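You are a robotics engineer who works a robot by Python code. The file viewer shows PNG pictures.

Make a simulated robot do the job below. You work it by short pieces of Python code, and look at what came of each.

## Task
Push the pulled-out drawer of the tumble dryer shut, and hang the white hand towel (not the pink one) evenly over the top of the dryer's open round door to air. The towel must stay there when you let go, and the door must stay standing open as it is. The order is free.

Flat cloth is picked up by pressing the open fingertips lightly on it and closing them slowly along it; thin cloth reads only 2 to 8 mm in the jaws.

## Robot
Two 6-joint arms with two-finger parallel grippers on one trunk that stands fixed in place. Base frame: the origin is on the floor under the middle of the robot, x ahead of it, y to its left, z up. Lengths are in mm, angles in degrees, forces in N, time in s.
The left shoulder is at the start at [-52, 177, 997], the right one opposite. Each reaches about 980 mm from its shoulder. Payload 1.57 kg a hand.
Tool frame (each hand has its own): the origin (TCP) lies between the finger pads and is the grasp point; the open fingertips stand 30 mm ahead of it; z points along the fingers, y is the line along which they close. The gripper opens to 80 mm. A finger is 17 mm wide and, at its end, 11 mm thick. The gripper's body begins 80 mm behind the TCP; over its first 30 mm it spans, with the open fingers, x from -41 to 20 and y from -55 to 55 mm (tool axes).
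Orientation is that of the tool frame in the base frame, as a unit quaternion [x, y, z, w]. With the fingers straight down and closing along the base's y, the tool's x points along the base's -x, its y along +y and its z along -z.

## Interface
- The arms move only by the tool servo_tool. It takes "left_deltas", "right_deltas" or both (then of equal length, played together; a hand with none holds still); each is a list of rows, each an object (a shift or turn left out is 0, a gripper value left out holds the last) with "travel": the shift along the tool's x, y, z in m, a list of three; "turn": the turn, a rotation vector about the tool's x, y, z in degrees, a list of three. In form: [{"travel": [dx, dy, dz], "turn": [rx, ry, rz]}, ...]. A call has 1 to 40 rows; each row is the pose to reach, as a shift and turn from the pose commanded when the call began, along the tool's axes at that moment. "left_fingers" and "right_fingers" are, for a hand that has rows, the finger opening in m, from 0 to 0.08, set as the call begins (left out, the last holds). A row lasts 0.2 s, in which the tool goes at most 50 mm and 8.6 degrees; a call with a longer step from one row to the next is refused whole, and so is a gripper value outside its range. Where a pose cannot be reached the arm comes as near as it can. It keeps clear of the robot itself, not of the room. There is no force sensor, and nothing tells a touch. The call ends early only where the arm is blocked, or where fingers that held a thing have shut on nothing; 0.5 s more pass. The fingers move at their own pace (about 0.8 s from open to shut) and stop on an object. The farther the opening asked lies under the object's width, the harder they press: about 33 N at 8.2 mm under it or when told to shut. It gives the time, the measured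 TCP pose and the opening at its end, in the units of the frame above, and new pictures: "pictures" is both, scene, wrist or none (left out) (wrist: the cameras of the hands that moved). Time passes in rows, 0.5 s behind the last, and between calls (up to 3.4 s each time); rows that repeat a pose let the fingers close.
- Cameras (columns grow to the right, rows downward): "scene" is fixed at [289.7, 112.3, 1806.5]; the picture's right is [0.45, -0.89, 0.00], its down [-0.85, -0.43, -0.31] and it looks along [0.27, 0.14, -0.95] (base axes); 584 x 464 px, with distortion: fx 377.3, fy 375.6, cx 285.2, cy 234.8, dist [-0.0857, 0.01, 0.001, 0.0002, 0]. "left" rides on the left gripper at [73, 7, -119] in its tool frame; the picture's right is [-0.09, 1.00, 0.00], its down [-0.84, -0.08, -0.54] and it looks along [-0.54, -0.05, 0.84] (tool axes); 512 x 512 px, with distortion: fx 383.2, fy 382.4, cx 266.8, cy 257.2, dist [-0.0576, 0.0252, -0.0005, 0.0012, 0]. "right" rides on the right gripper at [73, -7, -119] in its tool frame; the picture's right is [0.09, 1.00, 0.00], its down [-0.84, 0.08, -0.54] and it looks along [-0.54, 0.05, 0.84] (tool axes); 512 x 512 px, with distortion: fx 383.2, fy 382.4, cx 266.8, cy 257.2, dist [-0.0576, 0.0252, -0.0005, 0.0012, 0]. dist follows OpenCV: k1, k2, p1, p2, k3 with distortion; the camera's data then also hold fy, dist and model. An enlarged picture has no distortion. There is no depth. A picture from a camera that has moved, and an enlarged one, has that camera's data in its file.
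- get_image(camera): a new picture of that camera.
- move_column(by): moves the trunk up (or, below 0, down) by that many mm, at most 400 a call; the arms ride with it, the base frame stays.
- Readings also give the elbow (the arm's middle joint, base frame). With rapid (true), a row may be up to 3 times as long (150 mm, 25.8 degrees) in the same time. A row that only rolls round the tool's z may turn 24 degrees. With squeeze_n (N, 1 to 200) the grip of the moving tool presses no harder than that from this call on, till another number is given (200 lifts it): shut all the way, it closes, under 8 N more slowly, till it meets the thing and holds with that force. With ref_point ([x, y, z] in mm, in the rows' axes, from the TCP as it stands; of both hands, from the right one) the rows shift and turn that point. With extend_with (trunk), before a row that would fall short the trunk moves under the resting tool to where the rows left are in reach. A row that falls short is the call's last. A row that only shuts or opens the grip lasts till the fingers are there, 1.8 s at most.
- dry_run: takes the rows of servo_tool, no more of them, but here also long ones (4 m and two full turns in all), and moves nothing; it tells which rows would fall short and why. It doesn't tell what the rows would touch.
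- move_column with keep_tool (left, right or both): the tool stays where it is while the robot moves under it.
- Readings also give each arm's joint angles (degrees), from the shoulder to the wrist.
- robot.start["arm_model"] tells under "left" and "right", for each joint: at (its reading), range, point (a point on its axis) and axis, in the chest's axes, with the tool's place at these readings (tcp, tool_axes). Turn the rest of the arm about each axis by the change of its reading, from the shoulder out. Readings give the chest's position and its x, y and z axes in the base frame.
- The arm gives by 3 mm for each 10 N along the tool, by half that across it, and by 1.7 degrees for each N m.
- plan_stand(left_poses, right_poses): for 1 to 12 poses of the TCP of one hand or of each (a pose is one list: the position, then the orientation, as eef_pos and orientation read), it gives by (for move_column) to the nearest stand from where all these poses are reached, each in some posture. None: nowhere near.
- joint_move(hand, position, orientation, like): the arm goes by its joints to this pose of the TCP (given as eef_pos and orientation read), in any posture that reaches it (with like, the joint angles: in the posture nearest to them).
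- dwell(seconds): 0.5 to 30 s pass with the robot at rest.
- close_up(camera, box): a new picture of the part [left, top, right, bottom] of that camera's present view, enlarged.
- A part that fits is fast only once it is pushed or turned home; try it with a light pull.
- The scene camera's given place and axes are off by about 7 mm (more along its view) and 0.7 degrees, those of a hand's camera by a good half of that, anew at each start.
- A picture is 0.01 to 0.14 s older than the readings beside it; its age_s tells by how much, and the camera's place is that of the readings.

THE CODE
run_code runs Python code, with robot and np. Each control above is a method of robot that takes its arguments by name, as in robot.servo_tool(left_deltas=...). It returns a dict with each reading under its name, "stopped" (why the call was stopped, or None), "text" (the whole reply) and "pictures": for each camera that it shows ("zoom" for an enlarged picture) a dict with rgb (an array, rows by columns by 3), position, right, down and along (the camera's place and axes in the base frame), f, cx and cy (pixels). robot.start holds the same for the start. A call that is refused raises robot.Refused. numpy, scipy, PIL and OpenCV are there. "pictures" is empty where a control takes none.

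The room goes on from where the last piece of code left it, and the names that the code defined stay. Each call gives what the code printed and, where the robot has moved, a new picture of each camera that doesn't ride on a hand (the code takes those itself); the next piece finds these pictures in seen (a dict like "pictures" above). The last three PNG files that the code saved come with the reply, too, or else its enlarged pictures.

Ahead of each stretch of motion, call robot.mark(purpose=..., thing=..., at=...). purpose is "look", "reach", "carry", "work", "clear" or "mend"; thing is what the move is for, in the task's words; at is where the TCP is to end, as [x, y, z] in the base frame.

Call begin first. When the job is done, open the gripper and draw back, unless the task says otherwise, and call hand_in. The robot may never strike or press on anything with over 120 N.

Request:
begin()

```text
The code runs in /workdir/runs/start0.
t: 0.0
left_eef_pos: [361.1, 422.5, 1054.5]
left_orientation: [0.0, 1.0, 0.0, 0.0]
left_grip_width: 80.0
left_joint angles: [33.6, 4.7, 0.0, 91.9, 4.4, 83.4, -33.9]
left_elbow: [17.8, 191.5, 1333.1]
right_eef_pos: [543.8, 28.5, 1134.6]
right_orientation: [0.0, 1.0, 0.0, 0.0]
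right_grip_width: 79.8
right_joint angles: [-20.8, 37.0, 0.0, 59.1, -2.8, 82.6, 21.0]
right_elbow: [178.7, -101.6, 1241.8]
trunk travel left (down, up): [-279.0, 48.0]
chest position: [-82.3, -0.2, 1000.9]
chest axes: [[0.9905, -0.0002, -0.1378], [0.0002, 1.0, 0.0], [0.1378, 0.0, 0.9905]]
at 0 s; pictures: scene
```

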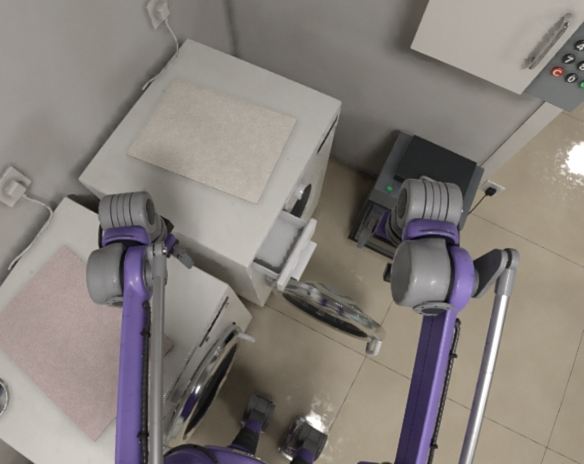

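```python
import json
print({k:v for k,v in robot.start.items() if k not in('pictures','text')})
p=robot.start['pictures']['scene']
print({k:v for k,v in p.items() if k!='rgb'})
from PIL import Image
r=robot.close_up(camera='scene',box=[200,160,420,380]); Image.fromarray(r['pictures']['zoom']['rgb']).save('z1.png')
print({k:v for k,v in r['pictures']['zoom'].items() if k!='rgb'})
Z1=r['pictures']['zoom']
for c in('left','right'):
    r=robot.get_image(camera=c); Image.fromarray(r['pictures'][c]['rgb']).save(c+'.png'); globals()[c[0].upper()+'0']=r['pictures'][c]
    print({k:v for k,v in r['pictures'][c].items() if k!='rgb'})
```

```text
{'stopped': None, 't': 0.0, 'left_eef_pos': [361.1, 422.5, 1054.5], 'left_orientation': [0.0, 1.0, 0.0, 0.0], 'left_grip_width': 80.0, 'left_joint angles': [33.6, 4.7, 0.0, 91.9, 4.4, 83.4, -33.9], 'left_elbow': [17.8, 191.5, 1333.1], 'right_eef_pos': [543.8, 28.5, 1134.6], 'right_orientation': [0.0, 1.0, 0.0, 0.0], 'right_grip_width': 79.8, 'right_joint angles': [-20.8, 37.0, 0.0, 59.1, -2.8, 82.6, 21.0], 'right_elbow': [178.7, -101.6, 1241.8], 'trunk travel left (down, up)': [-279.0, 48.0], 'chest position': [-82.3, -0.2, 1000.9], 'chest axes': [[0.9905, -0.0002, -0.1378], [0.0002, 1.0, 0.0], [0.1378, 0.0, 0.9905]], 'arm_model': {'left': {'at': [33.62, 4.72, 0.0, 91.89, 4.4, 83.4, -33.89], 'range': [[-129.0, 129.0], [-52.0, 84.0], [0.0, 0.0], [28.0, 167.0], [-164.0, 164.0], [-115.0, 115.0], [-172.0, 172.0]], 'point': [[30.0, 176.6, -161.9], [30.0, 176.6, 0.0], [37.1, 181.3, 102.6], [53.5, 192.2, 342.0], [317.2, 367.5, 331.6], [400.5, 422.9, 331.6], [409.4, 422.9, 267.2]], 'axis': [[0.0, 0.0, 1.0], [0.0, 0.0, 0.0], [0.0, 0.0, 0.0], [0.0, 0.0, 0.0], [-0.8327, -0.5537, 0.0], [-0.5521, 0.8302, -0.0768], [-0.1379, -0.0001, 0.9905]], 'slides':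 [False, False, False, False, False, False, False], 'tcp': [430.8, 422.9, 113.7], 'tool_axes': [[-0.9905, 0.0002, -0.1379], [0.0002, 1.0, 0.0001], [0.1379, 0.0001, -0.9905]]}, 'right': {'at': [-20.82, 37.0, 0.0, 59.15, -2.84, 82.57, 21.01], 'range': [[-129.0, 129.0], [-52.0, 84.0], [0.0, 0.0], [28.0, 167.0], [-164.0, 164.0], [-115.0, 115.0], [-172.0, 172.0]], 'point': [[30.0, -176.6, -161.9], [30.0, -176.6, 0.0], [87.9, -154.5, 82.2], [223.1, -103.2, 274.1], [477.3, -6.5, 436.5], [570.8, 29.0, 436.5], [579.8, 29.0, 372.2]], 'axis': [[0.0, 0.0, -1.0], [0.0, 0.0, 0.0], [0.0, 0.0, 0.0], [0.0, 0.0, 0.0], [0.9347, 0.3554, 0.0], [-0.3549, 0.9336, -0.0495], [0.1383, 0.0001, -0.9904]], 'slides': [False, False, False, False, False, False, False], 'tcp': [601.2, 29.1, 218.6], 'tool_axes': [[-0.9904, 0.0001, -0.1383], [0.0001, 1.0, 0.0001], [0.1383, 0.0001, -0.9904]]}}}
{'position': array([ 289.7,  112.3, 1806.5]), 'right': array([ 0.4522, -0.8919,  0.    ]), 'down': array([-0.8487, -0.4304, -0.3074]), 'along': array([ 0.2741,  0.139 , -0.9516]), 'f': 377.3, 'cx': 285.2, 'cy': 234.8, 'fy': 375.6, 'dist': array([-0.0857,  0.01  ,  0.001 ,  0.0002,  0.    ]), 'model': 'radial', 'age_s': 0.059}
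{'position': array([ 289.7,  112.3, 1806.5]), 'right': array([ 0.4522, -0.8919,  0.    ]), 'down': array([-0.8487, -0.4304, -0.3074]), 'along': array([ 0.2741,  0.139 , -0.9516]), 'f': 773.1, 'cx': 239.3, 'cy': 156.2, 'age_s': 0.059}
{'position': array([ 287.3,  428.5, 1174.2]), 'right': array([9.230e-02, 9.957e-01, 6.000e-04]), 'down': array([ 0.8364, -0.0779,  0.5424]), 'along': array([ 0.5401, -0.0495, -0.84  ]), 'f': 383.2, 'cx': 266.8, 'cy': 257.2, 'fy': 382.4, 'dist': array([-0.0576,  0.0252, -0.0005,  0.0012,  0.    ]), 'model': 'radial', 'age_s': 0.038}
{'position': array([ 469. ,   20.8, 1254.2]), 'right': array([-9.320e-02,  9.957e-01,  1.000e-04]), 'down': array([0.8372, 0.0783, 0.5413]), 'along': array([ 0.5389,  0.0505, -0.8408]), 'f': 383.2, 'cx': 266.8, 'cy': 257.2, 'fy': 382.4, 'dist': array([-0.0576,  0.0252, -0.0005,  0.0012,  0.    ]), 'model': 'radial', 'age_s': 0.025}
at 0 s; pictures: z1.png, left.png, right.png
```

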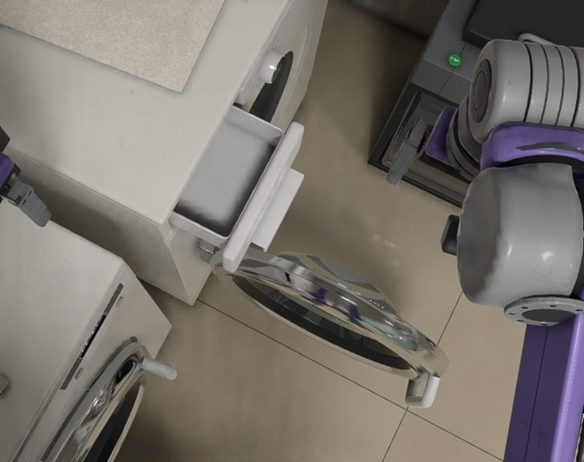

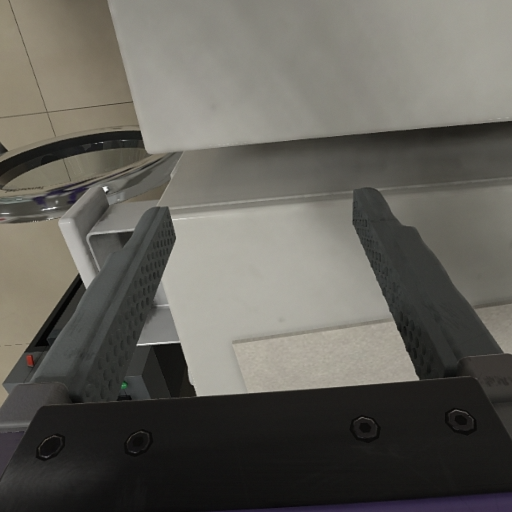

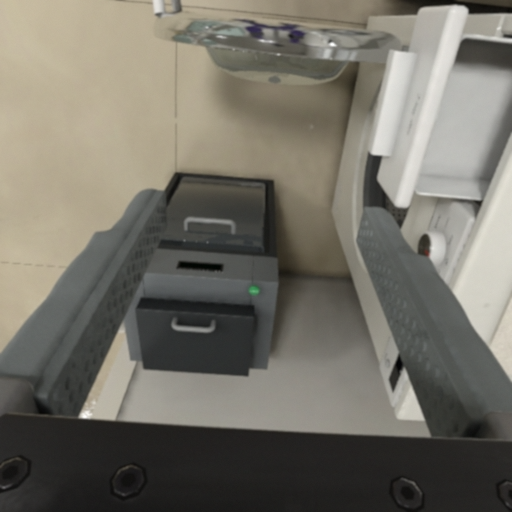

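```python
import cv2
from scipy.spatial.transform import Rotation as Rot
from PIL import ImageDraw
def ray(P,u,v):
    f=P['f'];fy=P.get('fy',f)
    if 'dist' in P and P['dist'] is not None:
        K=np.array([[f,0,P['cx']],[0,fy,P['cy']],[0,0,1]])
        x,y=cv2.undistortPoints(np.array([[[u,v]]],float),K,np.array(P['dist'],float))[0,0]
    else: x,y=(u-P['cx'])/f,(v-P['cy'])/fy
    d=x*np.array(P['right'])+y*np.array(P['down'])+np.array(P['along'])
    return np.array(P['position'],float),d/np.linalg.norm(d)
def onz(P,u,v,z):
    o,d=ray(P,u,v); return o+d*(z-o[2])/d[2]
def tri(*obs):
    A=np.zeros((3,3));b=np.zeros(3);rs=[ray(*o) for o in obs]
    for o,d in rs:
        M=np.eye(3)-np.outer(d,d);A+=M;b+=M@o
    p=np.linalg.solve(A,b)
    return p.round(1),[round(float(np.linalg.norm(np.cross(p-o,d))),1) for o,d in rs]
def proj(P,X):
    X=np.atleast_2d(np.array(X,float))-np.array(P['position'])
    c=np.stack([X@P['right'],X@P['down'],X@P['along']],1)
    f=P['f'];fy=P.get('fy',f)
    K=np.array([[f,0,P['cx']],[0,fy,P['cy']],[0,0,1]])
    d=np.array(P['dist'],float) if P.get('dist') is not None else np.zeros(5)
    return cv2.projectPoints(c,np.zeros(3),np.zeros(3),K,d)[0][:,0]
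def zoom(cam,box,name):
    P=robot.close_up(camera=cam,box=box)['pictures']['zoom']; Image.fromarray(P['rgb']).save(name); return P
S0=robot.start['pictures']['scene']
ZT=zoom('scene',[70,25,360,255],'a.png')
ZD=zoom('scene',[230,195,340,305],'b.png')
ZR=zoom('right',[312,0,512,220],'c.png')
print(ZT['rgb'].shape,ZD['rgb'].shape,ZR['rgb'].shape)
```

```text
(462, 584, 3) (462, 584, 3) (512, 512, 3)
at 0 s; pictures: a.png, b.png, c.png
```

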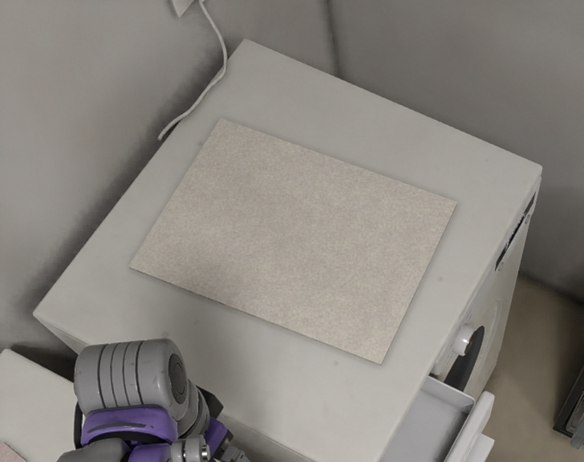

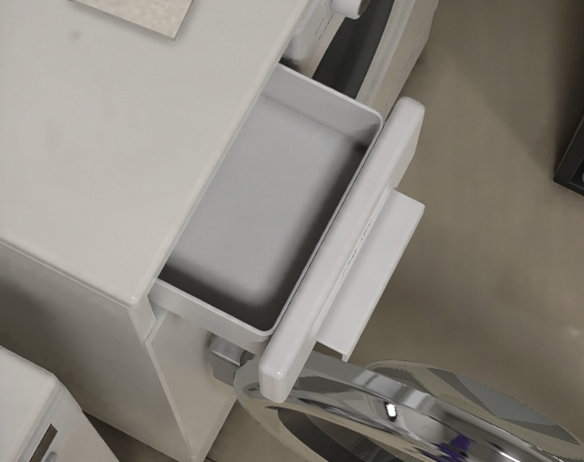

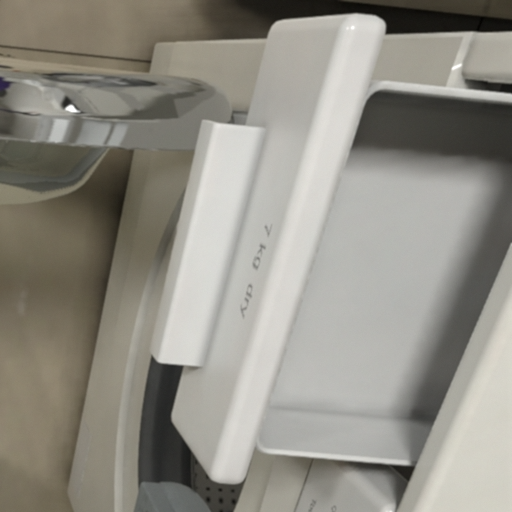

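```python
ZL=zoom('left',[0,100,260,360],'a.png')
ZS=zoom('scene',[260,255,400,365],'b.png')
ZR2=zoom('right',[140,0,410,135],'c.png')
print(ZL['rgb'].shape,ZS['rgb'].shape,ZR2['rgb'].shape)
```

```text
(512, 512, 3) (462, 584, 3) (512, 512, 3)
at 0 s; pictures: a.png, b.png, c.png
```

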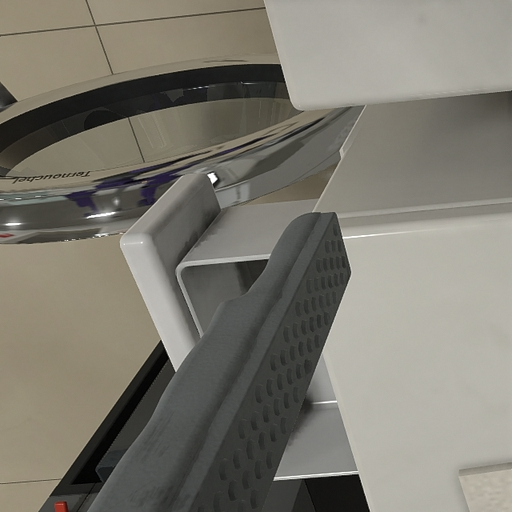

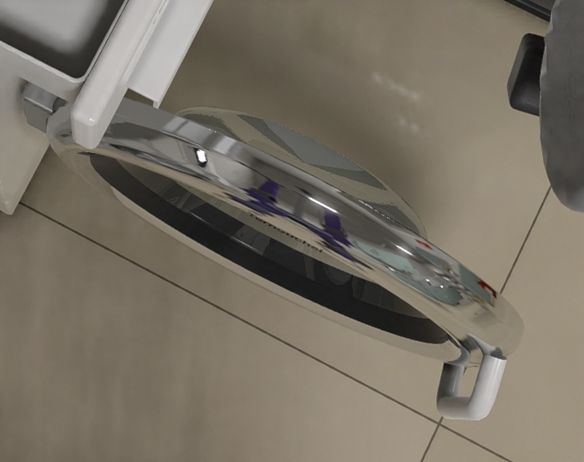

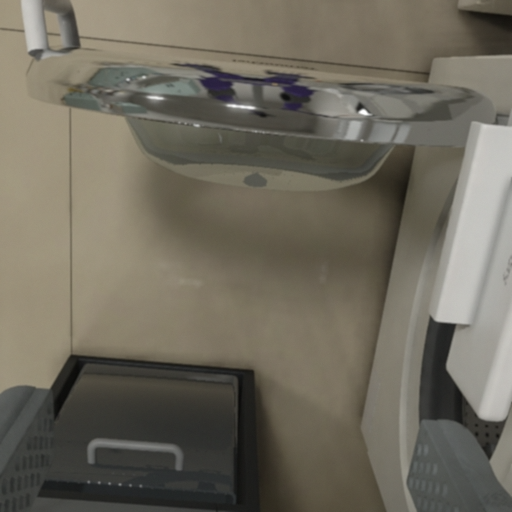

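```python
print('towel corner',tri((ZT,383,365),(ZL,459,470)))
print('dryer corner',tri((ZD,133,303),(ZR,470,38)))
print('handle far',tri((ZD,424,207),(ZR,157,360)))
print('handle near',tri((ZD,349,354),(ZR,213,124)))
print('handle far root',tri((ZD,393,189),(ZR,203,366)))
print('handle near root',tri((ZD,316,339),(ZR,265,128)))
print('front near top',tri((ZD,271,378),(ZR,365,20),(ZL,128,240)))
print('front far top',tri((ZD,412,101),(ZR,228,481)))
print('bin near corner',tri((ZD,268,334),(ZR,374,86),(ZL,179,266)))
print('bin far corner',tri((ZD,381,117),(ZR,261,449)))
print('floor x',tri((ZS,441,421),(ZR2,69,35),(ZL,95,25)))
print('floor', onz(ZS,441,421,0),onz(ZR2,69,35,0),onz(ZL,95,25,0))
for z in (840,850,860):
    print(z,[onz(ZT,u,v,z)[:2].round() for u,v in[(383,365),(457,202),(221,118),(129,267)]],[onz(ZT,u,v,z)[:2].round() for u,v in[(245,39),(541,165),(33,314)]],onz(ZD,133,303,z).round())
```

```text
towel corner (array([609.7, 358.4, 849.7]), [0.3, 0.3])
dryer corner (array([451.4, 320.7, 707.4]), [14.0, 14.0])
handle far (array([608.8, 171. , 759.4]), [2.3, 2.3])
handle near (array([490.5, 171.6, 756.7]), [0.3, 0.3])
handle far root (array([607.4, 195.1, 769.3]), [1.8, 1.8])
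handle near root (array([489. , 195.9, 762.8]), [0.3, 0.3])
front near top (array([443.9, 203.2, 828.5]), [3.0, 1.6, 2.3])
front far top (array([651. , 205.4, 827. ]), [2.3, 2.3])
bin near corner (array([467.4, 219.1, 819.9]), [1.0, 1.3, 1.2])
bin far corner (array([633.1, 219.5, 822.3]), [2.2, 2.2])
floor x (array([ 458.6, -220.9,   41.7]), [9.7, 7.7, 2.1])
floor [ 453.96860107 -223.53143609    0.        ] [ 465.31919259 -232.98917504    0.        ] [ 466.52856391 -246.69295109    0.        ]
840 [array([613., 361.]), array([912., 388.]), array([881., 808.]), array([580., 785.])] [array([1041.,  860.]), array([1036.,  298.]), array([449., 868.])] [443. 302. 840.]
850 [array([610., 359.]), array([905., 385.]), array([875., 801.]), array([577., 778.])] [array([1033.,  853.]), array([1028.,  296.]), array([447., 861.])] [441. 301. 850.]
860 [array([606., 356.]), array([899., 383.]), array([869., 794.]), array([574., 771.])] [array([1025.,  845.]), array([1020.,  294.]), array([445., 853.])] [439. 299. 860.]
at 0 s; pictures: none, as the robot has not moved
```

```python
print('text',tri((ZS,287,233),(ZL,45,177),(ZR2,275,63)))
print('text T',tri((ZS,252,215),(ZL,88,173),(ZR2,316,67)))
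print('handle top root',tri((ZS,496,358),(ZR2,37,52)))
print('handle low root',tri((ZS,452,364),(ZR2,70,46)))
A1=zoom('scene',[265,262,335,332],'a.png')
A2=zoom('scene',[325,290,395,360],'b.png')
A3=zoom('left',[0,110,190,240],'c.png')
```

```text
text (array([467.9,  47.7, 653.8]), [4.4, 1.4, 3.3])
text T (array([468.8,  77.2, 648.4]), [3.6, 2.1, 2.1])
handle top root (array([ 481.2, -165. ,  459.5]), [5.6, 5.6])
handle low root (array([ 474.8, -157. ,  338.1]), [6.8, 6.8])
at 0 s; pictures: a.png, b.png, c.png
```

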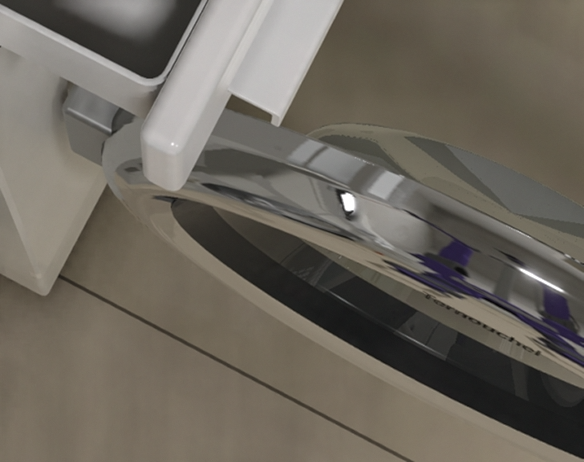

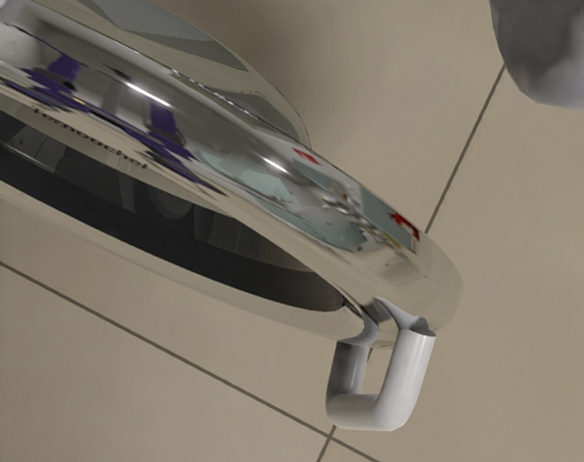

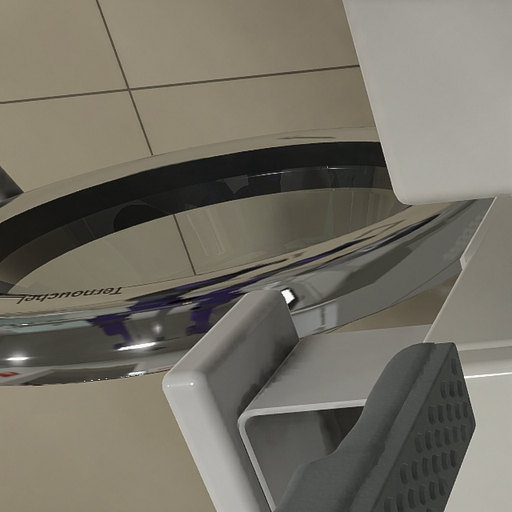

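```python
from scipy.optimize import least_squares
back=[(ZS,[(160,111),(230,136),(300,165),(370,199),(430,237),(480,273),(515,308)]),
      (ZR2,[(60,104),(130,118),(200,126),(280,134),(350,140),(420,145),(29,90)]),
      (A3,[(0,386),(80,383),(160,371),(330,332),(400,305),(450,277)]),(A2,[(463,285),(440,243)])]
inner=[(ZS,[(91,154),(150,222),(250,283),(350,326),(430,343),(450,336)]),(A3,[(0,226),(100,182),(200,158),(300,145),(375,141),(200,274),(300,247),(380,219)]),(A1,[(173,204),(230,212),(330,256),(420,303)])]
def circ(c,yaw,off,R,n=1440):
    nrm=np.array([np.cos(yaw),np.sin(yaw),0]);e=np.array([-np.sin(yaw),np.cos(yaw),0])
    t=np.linspace(0,2*np.pi,n)[:,None]
    return c+off*nrm+R*(np.cos(t)*e+np.sin(t)*np.array([0,0,1]))
def res(p):
    r=[]
    for S,off,R in((back,0,p[4]),(inner,-p[5],p[6])):
        C=circ(p[:3],p[3],off,R)
        for P,pts in S:
            q=proj(P,C)
            for u in pts:
                d=np.linalg.norm(q-u,axis=1);i=min(d.argmin(),len(q)-2)
                t=q[i+1]-q[i];t/=np.linalg.norm(t);w=np.array(u)-q[i]
                r.append((t[0]*w[1]-t[1]*w[0])/P['f']*np.linalg.norm(C[i]-P['position']))
    return np.array(r)
s=least_squares(res,[515,60,470,0,220,45,170],x_scale=[10,10,10,.03,10,10,10],diff_step=1e-3);print(s.x.round(3),np.degrees(s.x[3]),s.fun.round(1))
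DP=s.x
def over(P,name,curves):
    im=Image.fromarray(P['rgb']);d=ImageDraw.Draw(im)
    for C,col in curves: d.line([tuple(q) for q in proj(P,C)],fill=col)
    im.save(name)
cur=[(circ(DP[:3],DP[3],0,DP[4]),'red'),(circ(DP[:3],DP[3],-DP[5],DP[6]),'lime')]
over(ZS,'a.png',cur);over(ZR2,'b.png',cur);over(A3,'c.png',cur)
```

```text
[5.09582e+02 5.33730e+01 4.65391e+02 5.00000e-03 2.19991e+02 3.71470e+01
 1.66145e+02] 0.2757492087696349 [  4.5   3.1   1.3   0.2   2.4   4.1   6.8  -4.6  -5.5  -4.1  -3.3  -3.
  -3.4  -6.    0.9   0.5   1.1  -1.1  -0.6   1.9  -0.8   5.5  -2.5  -7.9
 -13.2 -11.4  -4.2  -1.9   8.5   4.7   5.8   7.9   6.8  -3.7  -2.5  -3.4
  -0.1   1.5   5.6   8.9]
at 0 s; pictures: a.png, b.png, c.png
```

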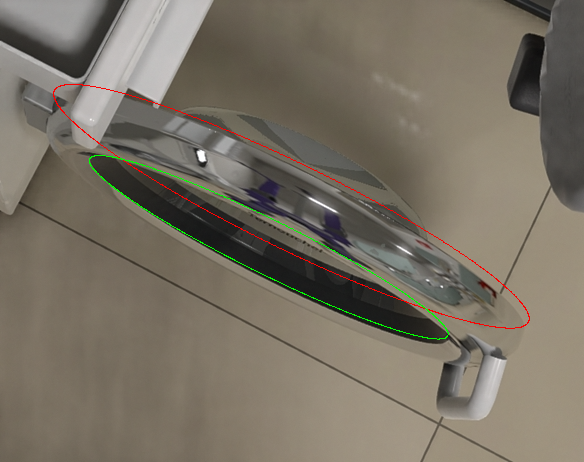

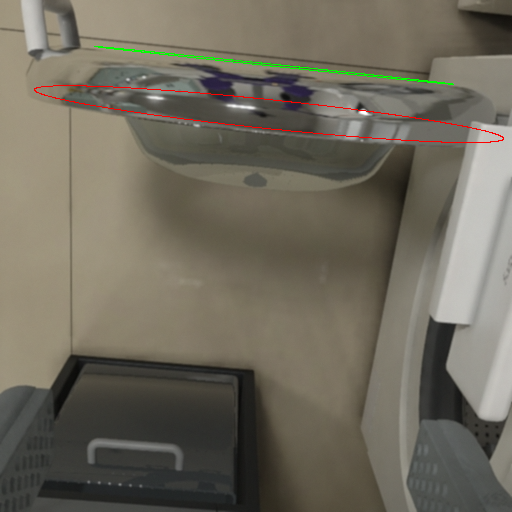

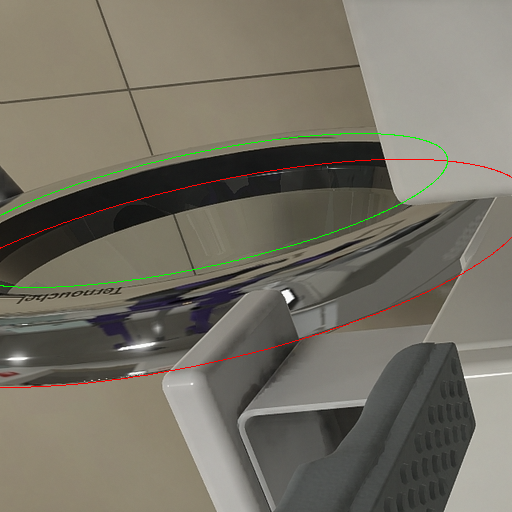

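```python
R0=Rot.from_quat([0,1,0,0])
def ori(yaw=0,tilt=0,side=0):
    # fingers down, tilt: fingers lean toward +x (before yaw); side: fingers lean toward +y (before yaw)
    return Rot.from_euler('z',yaw,degrees=True)*Rot.from_euler('y',-tilt,degrees=True)*Rot.from_euler('x',side,degrees=True)*R0
def pose(p,R): return [float(x) for x in p]+[float(x) for x in R.as_quat()]
print(ori(0,30).apply([0,0,1]),ori(0,0,30).apply([0,0,1]))
def ps(**k):
    try:
        r=robot.plan_stand(**k); return r.get('by',r['text'])
    except robot.Refused as e: return 'ref '+str(e)
print(robot.plan_stand(left_poses=[pose([870,420,878],ori(5,40))]))
for x in (820,850,880):
    print('L',x,[(t,ps(left_poses=[pose([x,420,878],ori(5,t))])) for t in(0,10,20,30,40,50)])
print('R',[(t,ps(right_poses=[pose([635,400,878],ori(5,t))])) for t in(0,10,20,30,40,50)])
print('L near far',[(t,ps(left_poses=[pose([610,750,878],ori(5,t))])) for t in(0,10,20,30,40,50)])
```

```text
[ 0.5        0.        -0.8660254] [ 0.         0.5       -0.8660254]
{'stopped': None, 'text': 'by: None', 'by': None, 'pictures': {}}
L 820 [(0, None), (10, None), (20, None), (30, None), (40, None), (50, None)]
L 850 [(0, None), (10, None), (20, None), (30, None), (40, None), (50, None)]
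L 880 [(0, None), (10, None), (20, None), (30, None), (40, None), (50, None)]
R [(0, None), (10, None), (20, None), (30, None), (40, None), (50, None)]
L near far [(0, None), (10, None), (20, None), (30, None), (40, None), (50, None)]
at 0 s; pictures: scene
```

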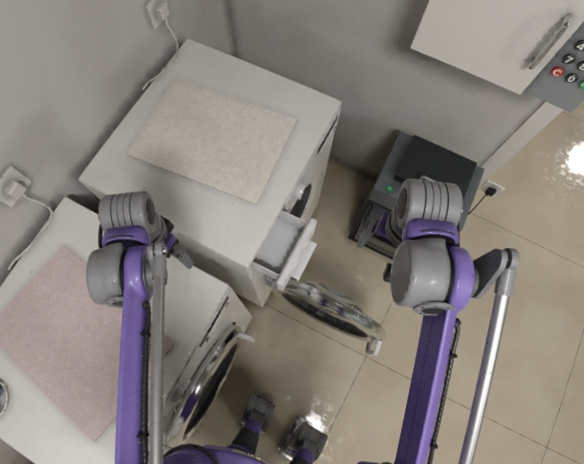

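```python
ST=dict(robot.start)
def cur(h):
    return np.array(ST[h+'_eef_pos'],float),Rot.from_quat(ST[h+'_orientation'])
CMD={h:cur(h) for h in('left','right')}
def rows(h,poses):
    p0,Rr=CMD[h]
    return [{'travel':[float(x) for x in Rr.inv().apply(np.array(p)-p0)/1000],'turn':[float(x) for x in (Rr.inv()*R).as_rotvec(degrees=True)]} for p,R in poses]
def dry(h,poses):
    try: return robot.dry_run(**{h+'_deltas':rows(h,poses)})['text']
    except robot.Refused as e: return 'ref '+str(e)
print(ps(left_poses=[pose([361,422,1054],ori())]))
for p in ([620,380,878],[610,568,878],[755,400,878],[740,580,878],[610,750,878],[870,420,878]):
    az=np.degrees(np.arctan2(p[1]-177,p[0]+52))
    print('L',p,[(t,ps(left_poses=[pose(p,ori(az,t))])) for t in(0,15,30,45,60,75)])
p=[630,380,878];az=39
print('R',p,[(t,ps(right_poses=[pose(p,ori(az,t))])) for t in(0,15,30,45,60,75)])
print(dry('left',[([755,400,878],ori(5,30))]))
print(dry('right',[([630,380,878],ori(39,45))]))
```

```text
0.0
L [620, 380, 878] [(0, 0.0), (15, 0.0), (30, 0.0), (45, 0.0), (60, 0.0), (75, 0.0)]
L [610, 568, 878] [(0, None), (15, 0.0), (30, 0.0), (45, 0.0), (60, 0.0), (75, 0.0)]
L [755, 400, 878] [(0, None), (15, None), (30, None), (45, 0.0), (60, 0.0), (75, 0.0)]
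L [740, 580, 878] [(0, None), (15, None), (30, None), (45, None), (60, 0.0), (75, 0.0)]
L [610, 750, 878] [(0, None), (15, None), (30, None), (45, None), (60, 0.0), (75, 0.0)]
L [870, 420, 878] [(0, None), (15, None), (30, None), (45, None), (60, None), (75, None)]
R [630, 380, 878] [(0, None), (15, None), (30, None), (45, None), (60, 0.0), (75, 0.0)]
every row is in reach
every row is in reach
at 0 s; pictures: scene
```

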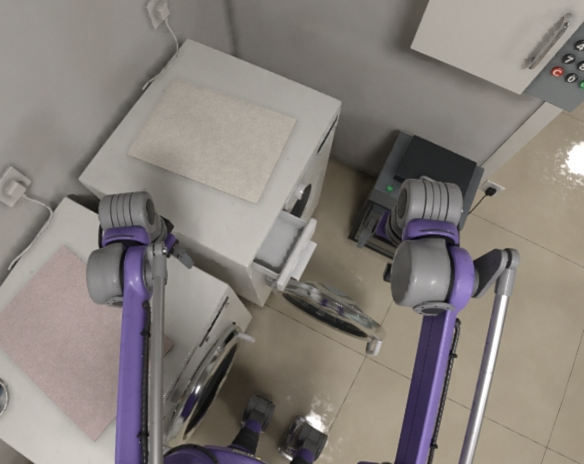

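```python
def ok(h,p,R): return dry(h,[(p,R)]).startswith('every')
for x in (755,790,820,850,880):
    print('L',x,[(t,ok('left',[x,410,872],ori(8,t))) for t in(10,20,30,40,50,60)])
for yaw in (5,20,39,60,95):
    print('R',yaw,[(t,ok('right',[630,385,872],ori(yaw,t))) for t in(20,30,35,40,45,50,60)])
print(dry('left',[([880,410,872],ori(8,45))]))
print(dry('right',[([630,385,872],ori(5,45))]))
```

```text
L 755 [(10, False), (20, False), (30, True), (40, True), (50, True), (60, True)]
L 790 [(10, False), (20, False), (30, False), (40, True), (50, True), (60, True)]
L 820 [(10, False), (20, False), (30, False), (40, False), (50, True), (60, True)]
L 850 [(10, False), (20, False), (30, False), (40, False), (50, False), (60, True)]
L 880 [(10, False), (20, False), (30, False), (40, False), (50, False), (60, False)]
R 5 [(20, False), (30, False), (35, False), (40, False), (45, False), (50, True), (60, True)]
R 20 [(20, False), (30, False), (35, False), (40, True), (45, True), (50, True), (60, True)]
R 39 [(20, False), (30, False), (35, True), (40, True), (45, True), (50, True), (60, True)]
R 60 [(20, False), (30, False), (35, False), (40, True), (45, True), (50, True), (60, True)]
R 95 [(20, False), (30, False), (35, False), (40, False), (45, False), (50, False), (60, False)]
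left hand would fall short: row 1 (row 1: the arm is stretched; short by 78.0 mm and 7.0 degrees; no clear posture reaches the last pose from here; with extend_with the robot looks for a place from which the rows are in reach)
right hand would fall short: row 1 (row 1: joint 2 at its end (1 is at the shoulder); short by 4.0 mm and 0.0 degrees; no clear posture reaches the last pose from here; it does with the tool turned by [17.0, -20.0, 15.0] degrees about the base axes; with extend_with the robot looks for a place from which the rows are in reach)
at 0 s; pictures: scene
```

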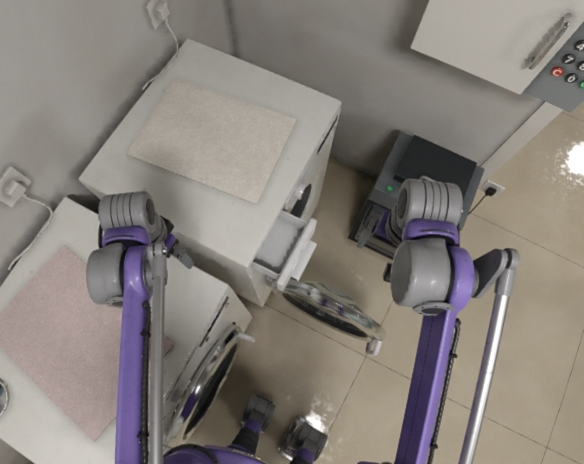

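```python
from scipy.interpolate import CubicSpline, PchipInterpolator
from scipy.spatial.transform import Slerp, RotationSpline
def curve(h,wps):
    P=np.array([CMD[h][0]]+[np.array(w[0],float) for w in wps]);Rs=[CMD[h][1]]+[w[1] for w in wps]
    d=[max(np.linalg.norm(P[i+1]-P[i]),np.degrees((Rs[i].inv()*Rs[i+1]).magnitude())*5.8,1e-3) for i in range(len(P)-1)]
    return P,Rs,np.array(d)
def path(wl=None,wr=None,step=36,n=None):
    cs={h:curve(h,w) for h,w in(('left',wl),('right',wr)) if w}
    d=np.max([c[2] for c in cs.values()],0);s=np.r_[0,np.cumsum(d)]
    if n is None: n=int(np.ceil(s[-1]/step))+2
    v=np.minimum(np.minimum(np.arange(1,n+1),np.arange(n,0,-1))/3,1);u=np.minimum(np.cumsum(v)/v.sum()*s[-1],s[-1])
    out={}
    for h,(P,Rs,_) in cs.items():
        f=PchipInterpolator(s,P);g=Slerp(s,Rot.concatenate(Rs))
        out[h]=[(f(x),g(x)) for x in u]
    return out
def check(pl):
    try: return robot.dry_run(**{h+'_deltas':rows(h,p) for h,p in pl.items()})['text']
    except robot.Refused as e: return 'ref '+str(e)
def go(pl,**k):
    r=robot.servo_tool(**{h+'_deltas':rows(h,p) for h,p in pl.items()},**k)
    ST.update({a:b for a,b in r.items() if a!='pictures'})
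    for h,p in pl.items():
        CMD[h]=(np.array(p[-1][0],float),p[-1][1])
        print(h,'cmd',CMD[h][0].round(1),'meas',r[h+'_eef_pos'],'ang err',round(np.degrees((CMD[h][1].inv()*cur(h)[1]).magnitude()),2),'grip',r[h+'_grip_width'],r[h+'_joint angles'])
    print('t',r['t'],'stopped',r['stopped'],r.get('chest position'))
    if r['stopped']: print(r['text'])
    return r
def save(P,n): Image.fromarray(P['rgb']).save(n)
print('washer corner',tri((Z1,120,259),(ZL,297,108)),onz(Z1,120,259,850))
print('washer back',onz(S0,66,197,850))
print('pink',[onz(S0,u,v,850).round() for u,v in[(64,245),(173,343),(96,440)]])
print('washer handle',[onz(Z1,175,375,z).round() for z in(480,530)])
Rp=ori(0,0,55);zt=Rp.apply([0,0,1])
pre=np.array([548,168,803])-30*zt
pl=path(wr=[([546,70,930],ori(0,0,35)),(pre,Rp)]);print(len(pl['right']),check(pl))
print(dry('right',[(pre,Rp),(pre+[0,125,0],Rp)]))
for p,t in(([560,172,1130],20),([490,172,900],30),([400,172,570],50),([400,172,570],70),([330,172,650],60)):
    print(p,t,ok('left',p,ori(0,t)),ok('right',np.array(p)-[0,240,0],ori(0,t)))
```

```text
washer corner (array([376.6, 321.3, 860.5]), [0.3, 0.3]) [377.85118736 323.74880258 850.        ]
washer back [384.82439712 859.72763662 850.        ]
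pink [array([267., 776., 850.]), array([188., 372., 850.]), array([-92., 419., 850.])]
washer handle [array([285., 229., 480.]), array([285., 225., 530.])]
12 every row is in reach
every row is in reach
[560, 172, 1130] 20 True True
[490, 172, 900] 30 True True
[400, 172, 570] 50 False False
[400, 172, 570] 70 False False
[330, 172, 650] 60 False False
at 0 s; pictures: scene
```

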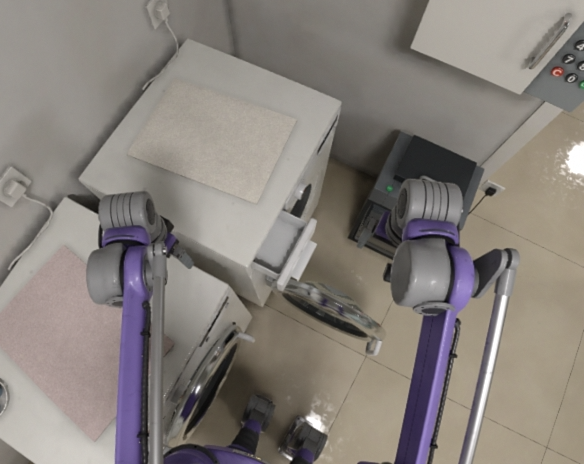

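```python
print(dry('left',[([400,172,570],ori(0,50))]))
print(dry('left',[([330,172,650],ori(0,60))]))
def lowest(h,x,y,R):
    lo,hi=450,900
    if not ok(h,[x,y,hi],R): return None
    while hi-lo>12:
        m=(lo+hi)/2
        if ok(h,[x,y,m],R): hi=m
        else: lo=m
    return round(hi)
for x in (310,350,400,600,660):
    print(x,[(t,lowest('left',x,172,ori(0,t))) for t in(0,20,40)])
for p,t in(([400,172,570],40),([380,172,580],30),([350,172,610],20)):
    print(p,t,ps(left_poses=[pose(p,ori(0,t))],right_poses=[pose(np.array(p)-[0,240,0],ori(0,t))]))
```

```text
left hand would fall short: row 1 (row 1: joint 3 at its end (1 is at the shoulder); short by 208.0 mm and 19.0 degrees; the last pose is in reach with the trunk moved by -250.0 mm; with extend_with the robot looks for a place from which the rows are in reach)
left hand would fall short: row 1 (row 1: joint 3 at its end (1 is at the shoulder); short by 183.0 mm and 23.0 degrees; the last pose is in reach with the trunk moved by -250.0 mm; with extend_with the robot looks for a place from which the rows are in reach)
310 [(0, 703), (20, 766), (40, 830)]
350 [(0, 654), (20, 745), (40, 816)]
400 [(0, 555), (20, 696), (40, 788)]
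600 [(0, 513), (20, 478), (40, 492)]
660 [(0, 584), (20, 513), (40, 513)]
[400, 172, 570] 40 -200.0
[380, 172, 580] 30 -200.0
[350, 172, 610] 20 -100.0
at 0 s; pictures: scene
```

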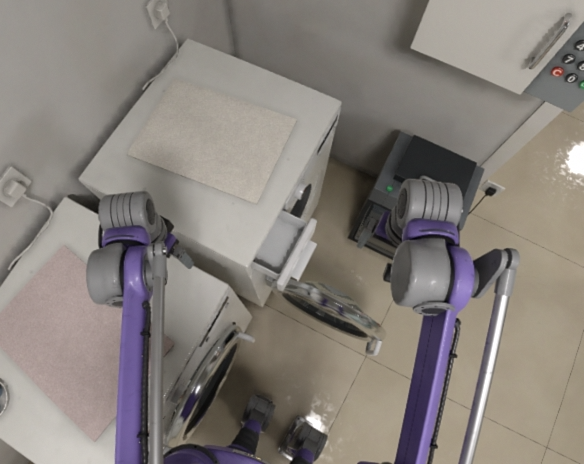

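```python
robot.mark(purpose='reach',thing='drawer of the tumble dryer',at=[float(x) for x in pre])
r=go(pl,right_fingers=0.0,pictures='wrist')
R1=r['pictures']['right'];save(R1,'a.png')
ZD1=zoom('scene',[230,195,360,305],'b.png')
```

```text
right cmd [548.  143.4 820.2] meas [547.9, 144.8, 821.5] ang err 0.18 grip 0.0 [-13.2, 49.8, 0.0, 126.1, 53.8, 74.8, 1.2]
t 2.9 stopped None [-82.3, -0.2, 1000.9]
at 3 s; pictures: scene, a.png, b.png
```

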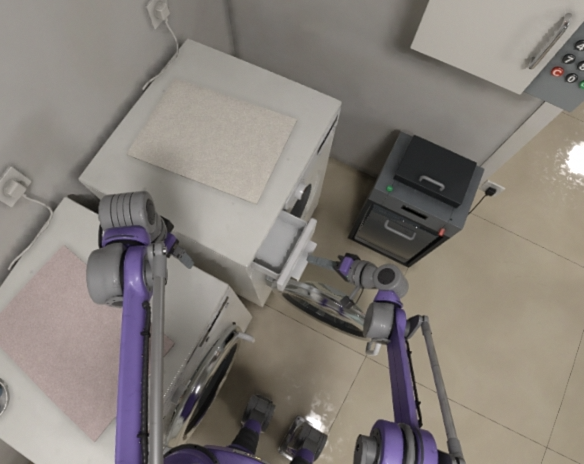

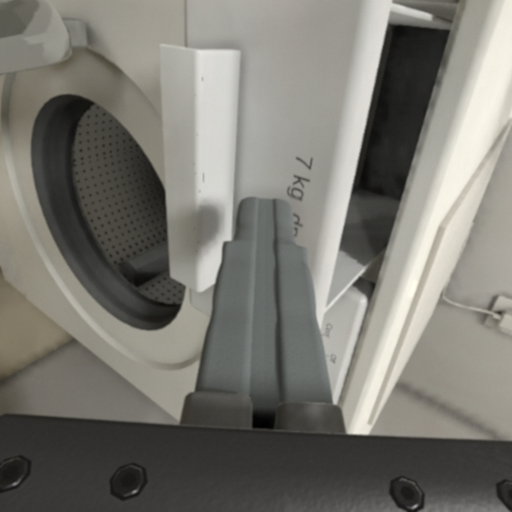

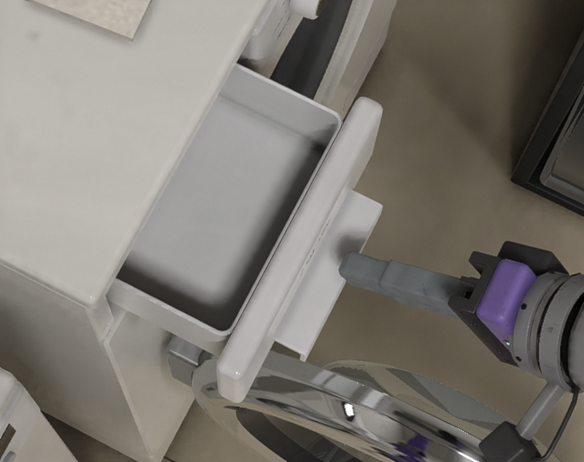

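```python
print('handle near root',tri((R1,240,50),(ZR,265,128)),tri((R1,240,50),(ZR,265,128),(ZD,316,339)))
print('handle near outer',tri((R1,195,49),(ZR,213,124)))
print('7',tri((R1,304,163),(ZR,266,230)))
print('bin near rim at panel',tri((R1,452,22),(ZD,157,279)))
print('bin far rim at panel',tri((R1,367,266),(ZD,279,63)))
print('tip in scene',proj(ZD1,cur('right')[0]+30*zt),'tip in R1',proj(R1,cur('right')[0]+30*zt))
def plane(P,a,b):
    o,d1=ray(P,*a);_,d2=ray(P,*b);n=np.cross(d1,d2);return n/np.linalg.norm(n),o
def line_at(x,*pls):
    A=np.array([n[1:] for n,o in pls]);b=np.array([n@o-n[0]*x for n,o in pls]);s=np.linalg.lstsq(A,b,rcond=None)[0];return s.round(1),(A@s-b).round(1)
e=[plane(ZD,(157,279),(279,63)),plane(ZR,(511,246),(398,510))]
print('top front edge',line_at(548,*e))
for z in(830,840,850): print(z,onz(ZD,215,175,z).round(1),onz(ZR,460,365,z).round(1),onz(ZL,350,450,z).round(1))
def ony(P,u,v,y):
    o,d=ray(P,u,v); return o+d*(y-o[1])/d[1]
print([ony(R1,u,v,297).round(1) for u,v in[(428,100),(440,100),(470,100),(385,200),(370,100)]])
Q=zoom('right',[312,0,512,200],'a.png');Q2=zoom('right',[280,200,480,400],'b.png')
```

```text
handle near root (array([488.8, 196.5, 761.7]), [0.4, 0.4]) (array([488.8, 196. , 762.2]), [0.5, 0.5, 0.2])
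handle near outer (array([489.2, 171. , 758.2]), [1.0, 1.0])
7 (array([530.5, 195.7, 803.2]), [0.1, 0.1])
bin near rim at panel (array([466. , 299. , 826.8]), [0.6, 0.6])
bin far rim at panel (array([635. , 299.1, 817.5]), [1.3, 1.3])
tip in scene [[350.90599361 264.96538955]] tip in R1 [[269.91535371 215.40453495]]
top front edge (array([295.7, 838.2]), array([-0., -0.]))
830 [543.1 297.7 830. ] [579.2 301.4 830. ] [604.9 287.  830. ]
840 [540.5 295.8 840. ] [576.6 294.7 840. ] [595.6 291.1 840. ]
850 [537.9 293.9 850. ] [574.  288.1 850. ] [586.4 295.2 850. ]
[array([507.6, 297. , 826.7]), array([506.3, 297. , 833.4]), array([503.2, 297. , 849.4]), array([576.3, 297. , 817.6]), array([514.3, 297. , 791. ])]
at 3 s; pictures: a.png, b.png
```

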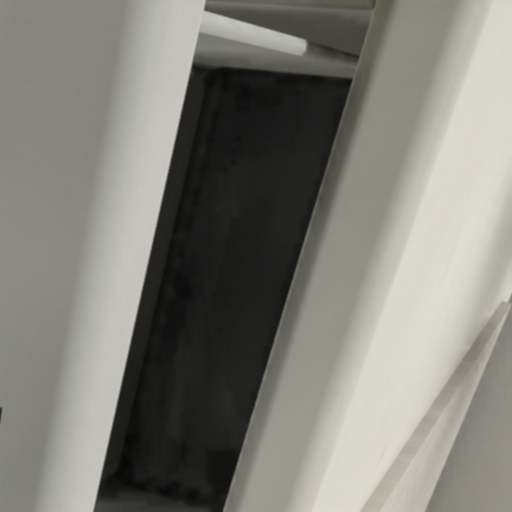

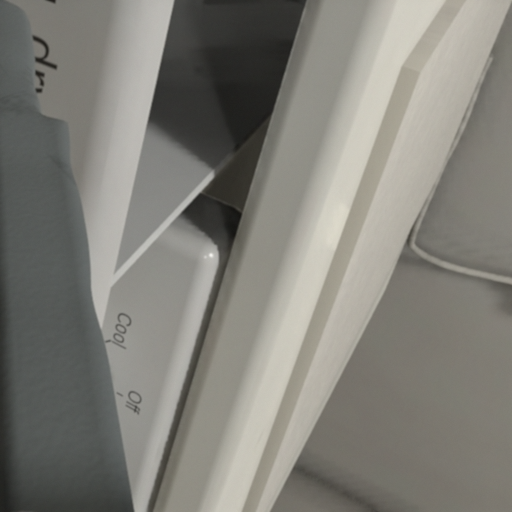

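```python
Image.fromarray(R0['rgb']).crop((400,170,500,270)).resize((800,800),Image.BICUBIC).save('a.png')
print('Cool C',tri((Q2,124,318),(ZR,313,503)))
print('Off O',tri((Q2,135,396),(ZR,336,508)))
print('panel corner',tri((Q2,212,252),(ZR,396,478)))
def onx(P,u,v,x):
    o,d=ray(P,u,v); return o+d*(x-o[0])/d[0]
print('far rim entry',onx(R1,*proj(R1,onx(Q2,200,193,635))[0],635).round(1),onx(Q2,241,211,635).round(1),onx(Q2,215,173,633).round(1))
print('near rim entry',onx(Q,306,46,466).round(1))
ZC=zoom('scene',[240,245,290,295],'b.png')
```

```text
Traceback (most recent call last):
  File "code14", line 1, in <module>
    Image.fromarray(R0['rgb']).crop((400,170,500,270)).resize((800,800),Image.BICUBIC).save('a.png')
                    ~~^^^^^^^
TypeError: Single rotation is not subscriptable.
at 3 s; pictures: none, as the robot has not moved
```

```python
Image.fromarray(ZR['rgb']).crop((280,412,440,512)).resize((800,500),Image.BICUBIC).save('a.png')
print('Cool C',tri((Q2,124,318),(ZR,313,503)))
print('Off O',tri((Q2,135,396),(ZR,336,508)))
print('panel corner',tri((Q2,212,252),(ZR,396,478)))
def onx(P,u,v,x):
    o,d=ray(P,u,v); return o+d*(x-o[0])/d[0]
print('far rim entry',onx(Q2,200,193,635).round(1),onx(Q2,241,211,635).round(1),onx(Q2,215,173,633).round(1))
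print('near rim entry',onx(Q,306,46,466).round(1))
ZC=zoom('scene',[240,245,290,295],'b.png')
```

```text
Cool C (array([670.7, 262.2, 812. ]), [2.6, 2.6])
Off O (array([673.3, 256.3, 827.8]), [15.9, 15.9])
panel corner (array([649.3, 291.2, 826.2]), [7.4, 7.4])
far rim entry [635.  284.1 817.9] [635.  284.  831.1] [633.  294.6 817.9]
near rim entry [466.  275.7 821.8]
at 3 s; pictures: a.png, b.png
```

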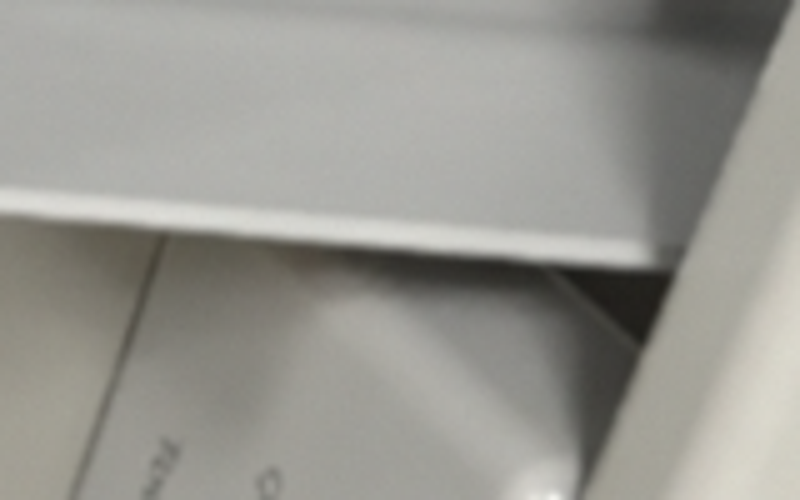

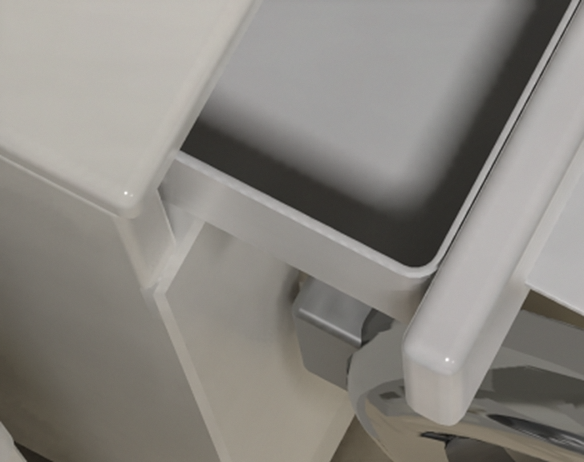

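```python
end=np.array([548,258,pre[2]])
robot.mark(purpose='work',thing='drawer of the tumble dryer',at=[float(x) for x in end])
r=go(path(wr=[(end,Rp)],n=11),pictures='wrist')
R2=r['pictures']['right'];save(R2,'a.png')
ZD2=zoom('scene',[230,195,340,305],'b.png')
```

```text
right cmd [548.  258.  820.2] meas [549.3, 258.4, 821.5] ang err 0.26 grip 0.0 [-23.0, 55.1, 0.0, 120.7, 51.6, 67.0, 7.6]
t 5.4 stopped None [-82.4, -0.2, 1000.9]
at 5 s; pictures: scene, a.png, b.png
```

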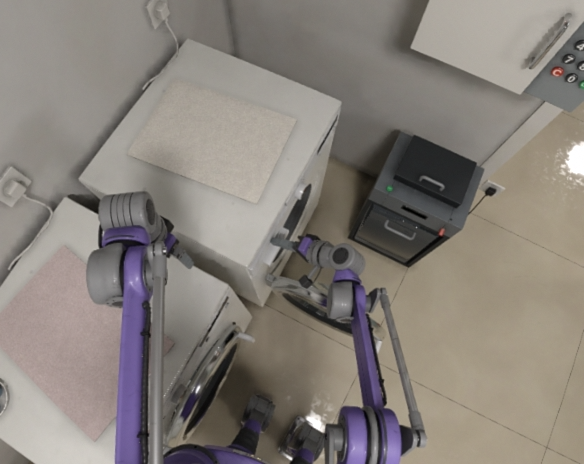

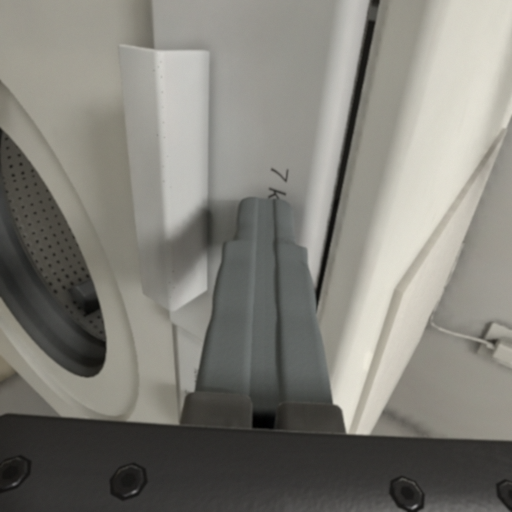

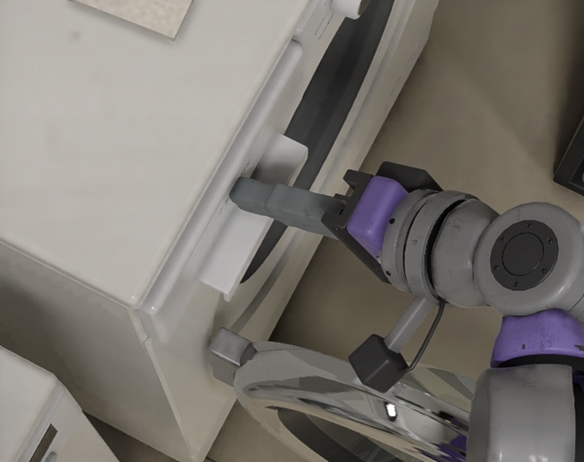

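```python
ZC2=zoom('scene',[240,245,290,295],'a.png')
ZC3=zoom('scene',[275,185,325,235],'b.png')
r=robot.get_image(camera='left');ZL2=zoom('left',[110,140,230,260],'c.png')
print(onx(R2,209,51,488.8).round(1),onx(R2,280,174,530.5).round(1))
```

```text
[488.8 292.7 759.6] [530.5 288.8 804.4]
at 5 s; pictures: a.png, b.png, c.png
```

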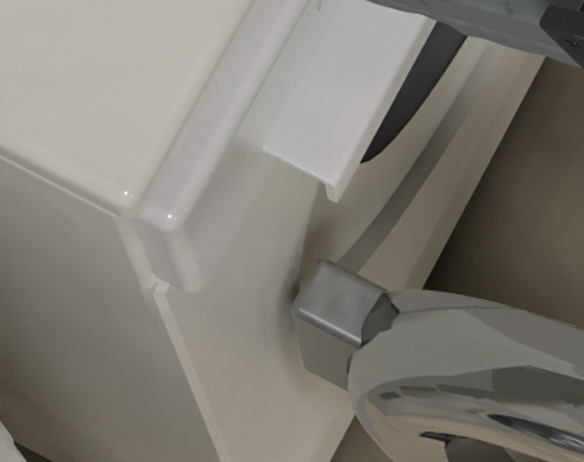

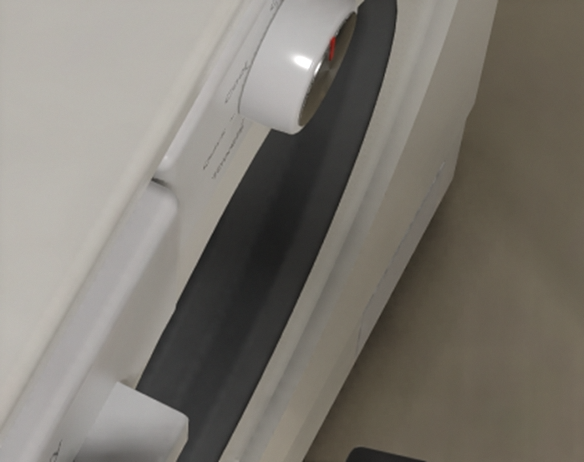

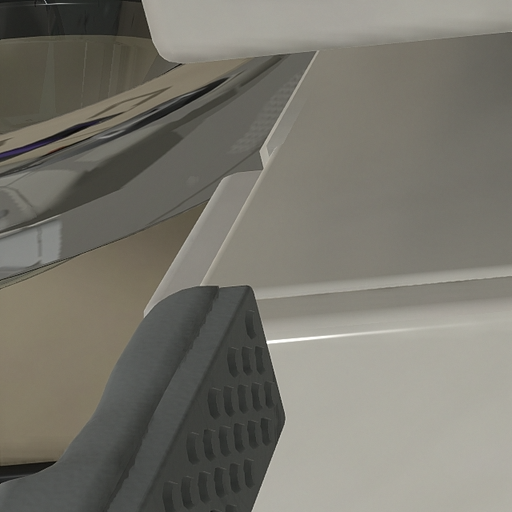

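```python
end=np.array([548,269,pre[2]])
robot.mark(purpose='work',thing='drawer of the tumble dryer',at=[float(x) for x in end])
r=go(path(wr=[(end,Rp)],n=3),pictures='wrist')
R3=r['pictures']['right'];save(R3,'c.png')
ZC2=zoom('scene',[240,245,290,295],'a.png')
ZC3=zoom('scene',[275,185,325,235],'b.png')
```

```text
right cmd [548.  269.  820.2] meas [548.1, 266.7, 822.3] ang err 0.28 grip 0.0 [-23.7, 55.7, 0.0, 120.2, 51.4, 66.5, 8.0]
t 6.2 stopped None [-82.3, -1.1, 1002.1]
at 6 s; pictures: scene, c.png, a.png, b.png
```

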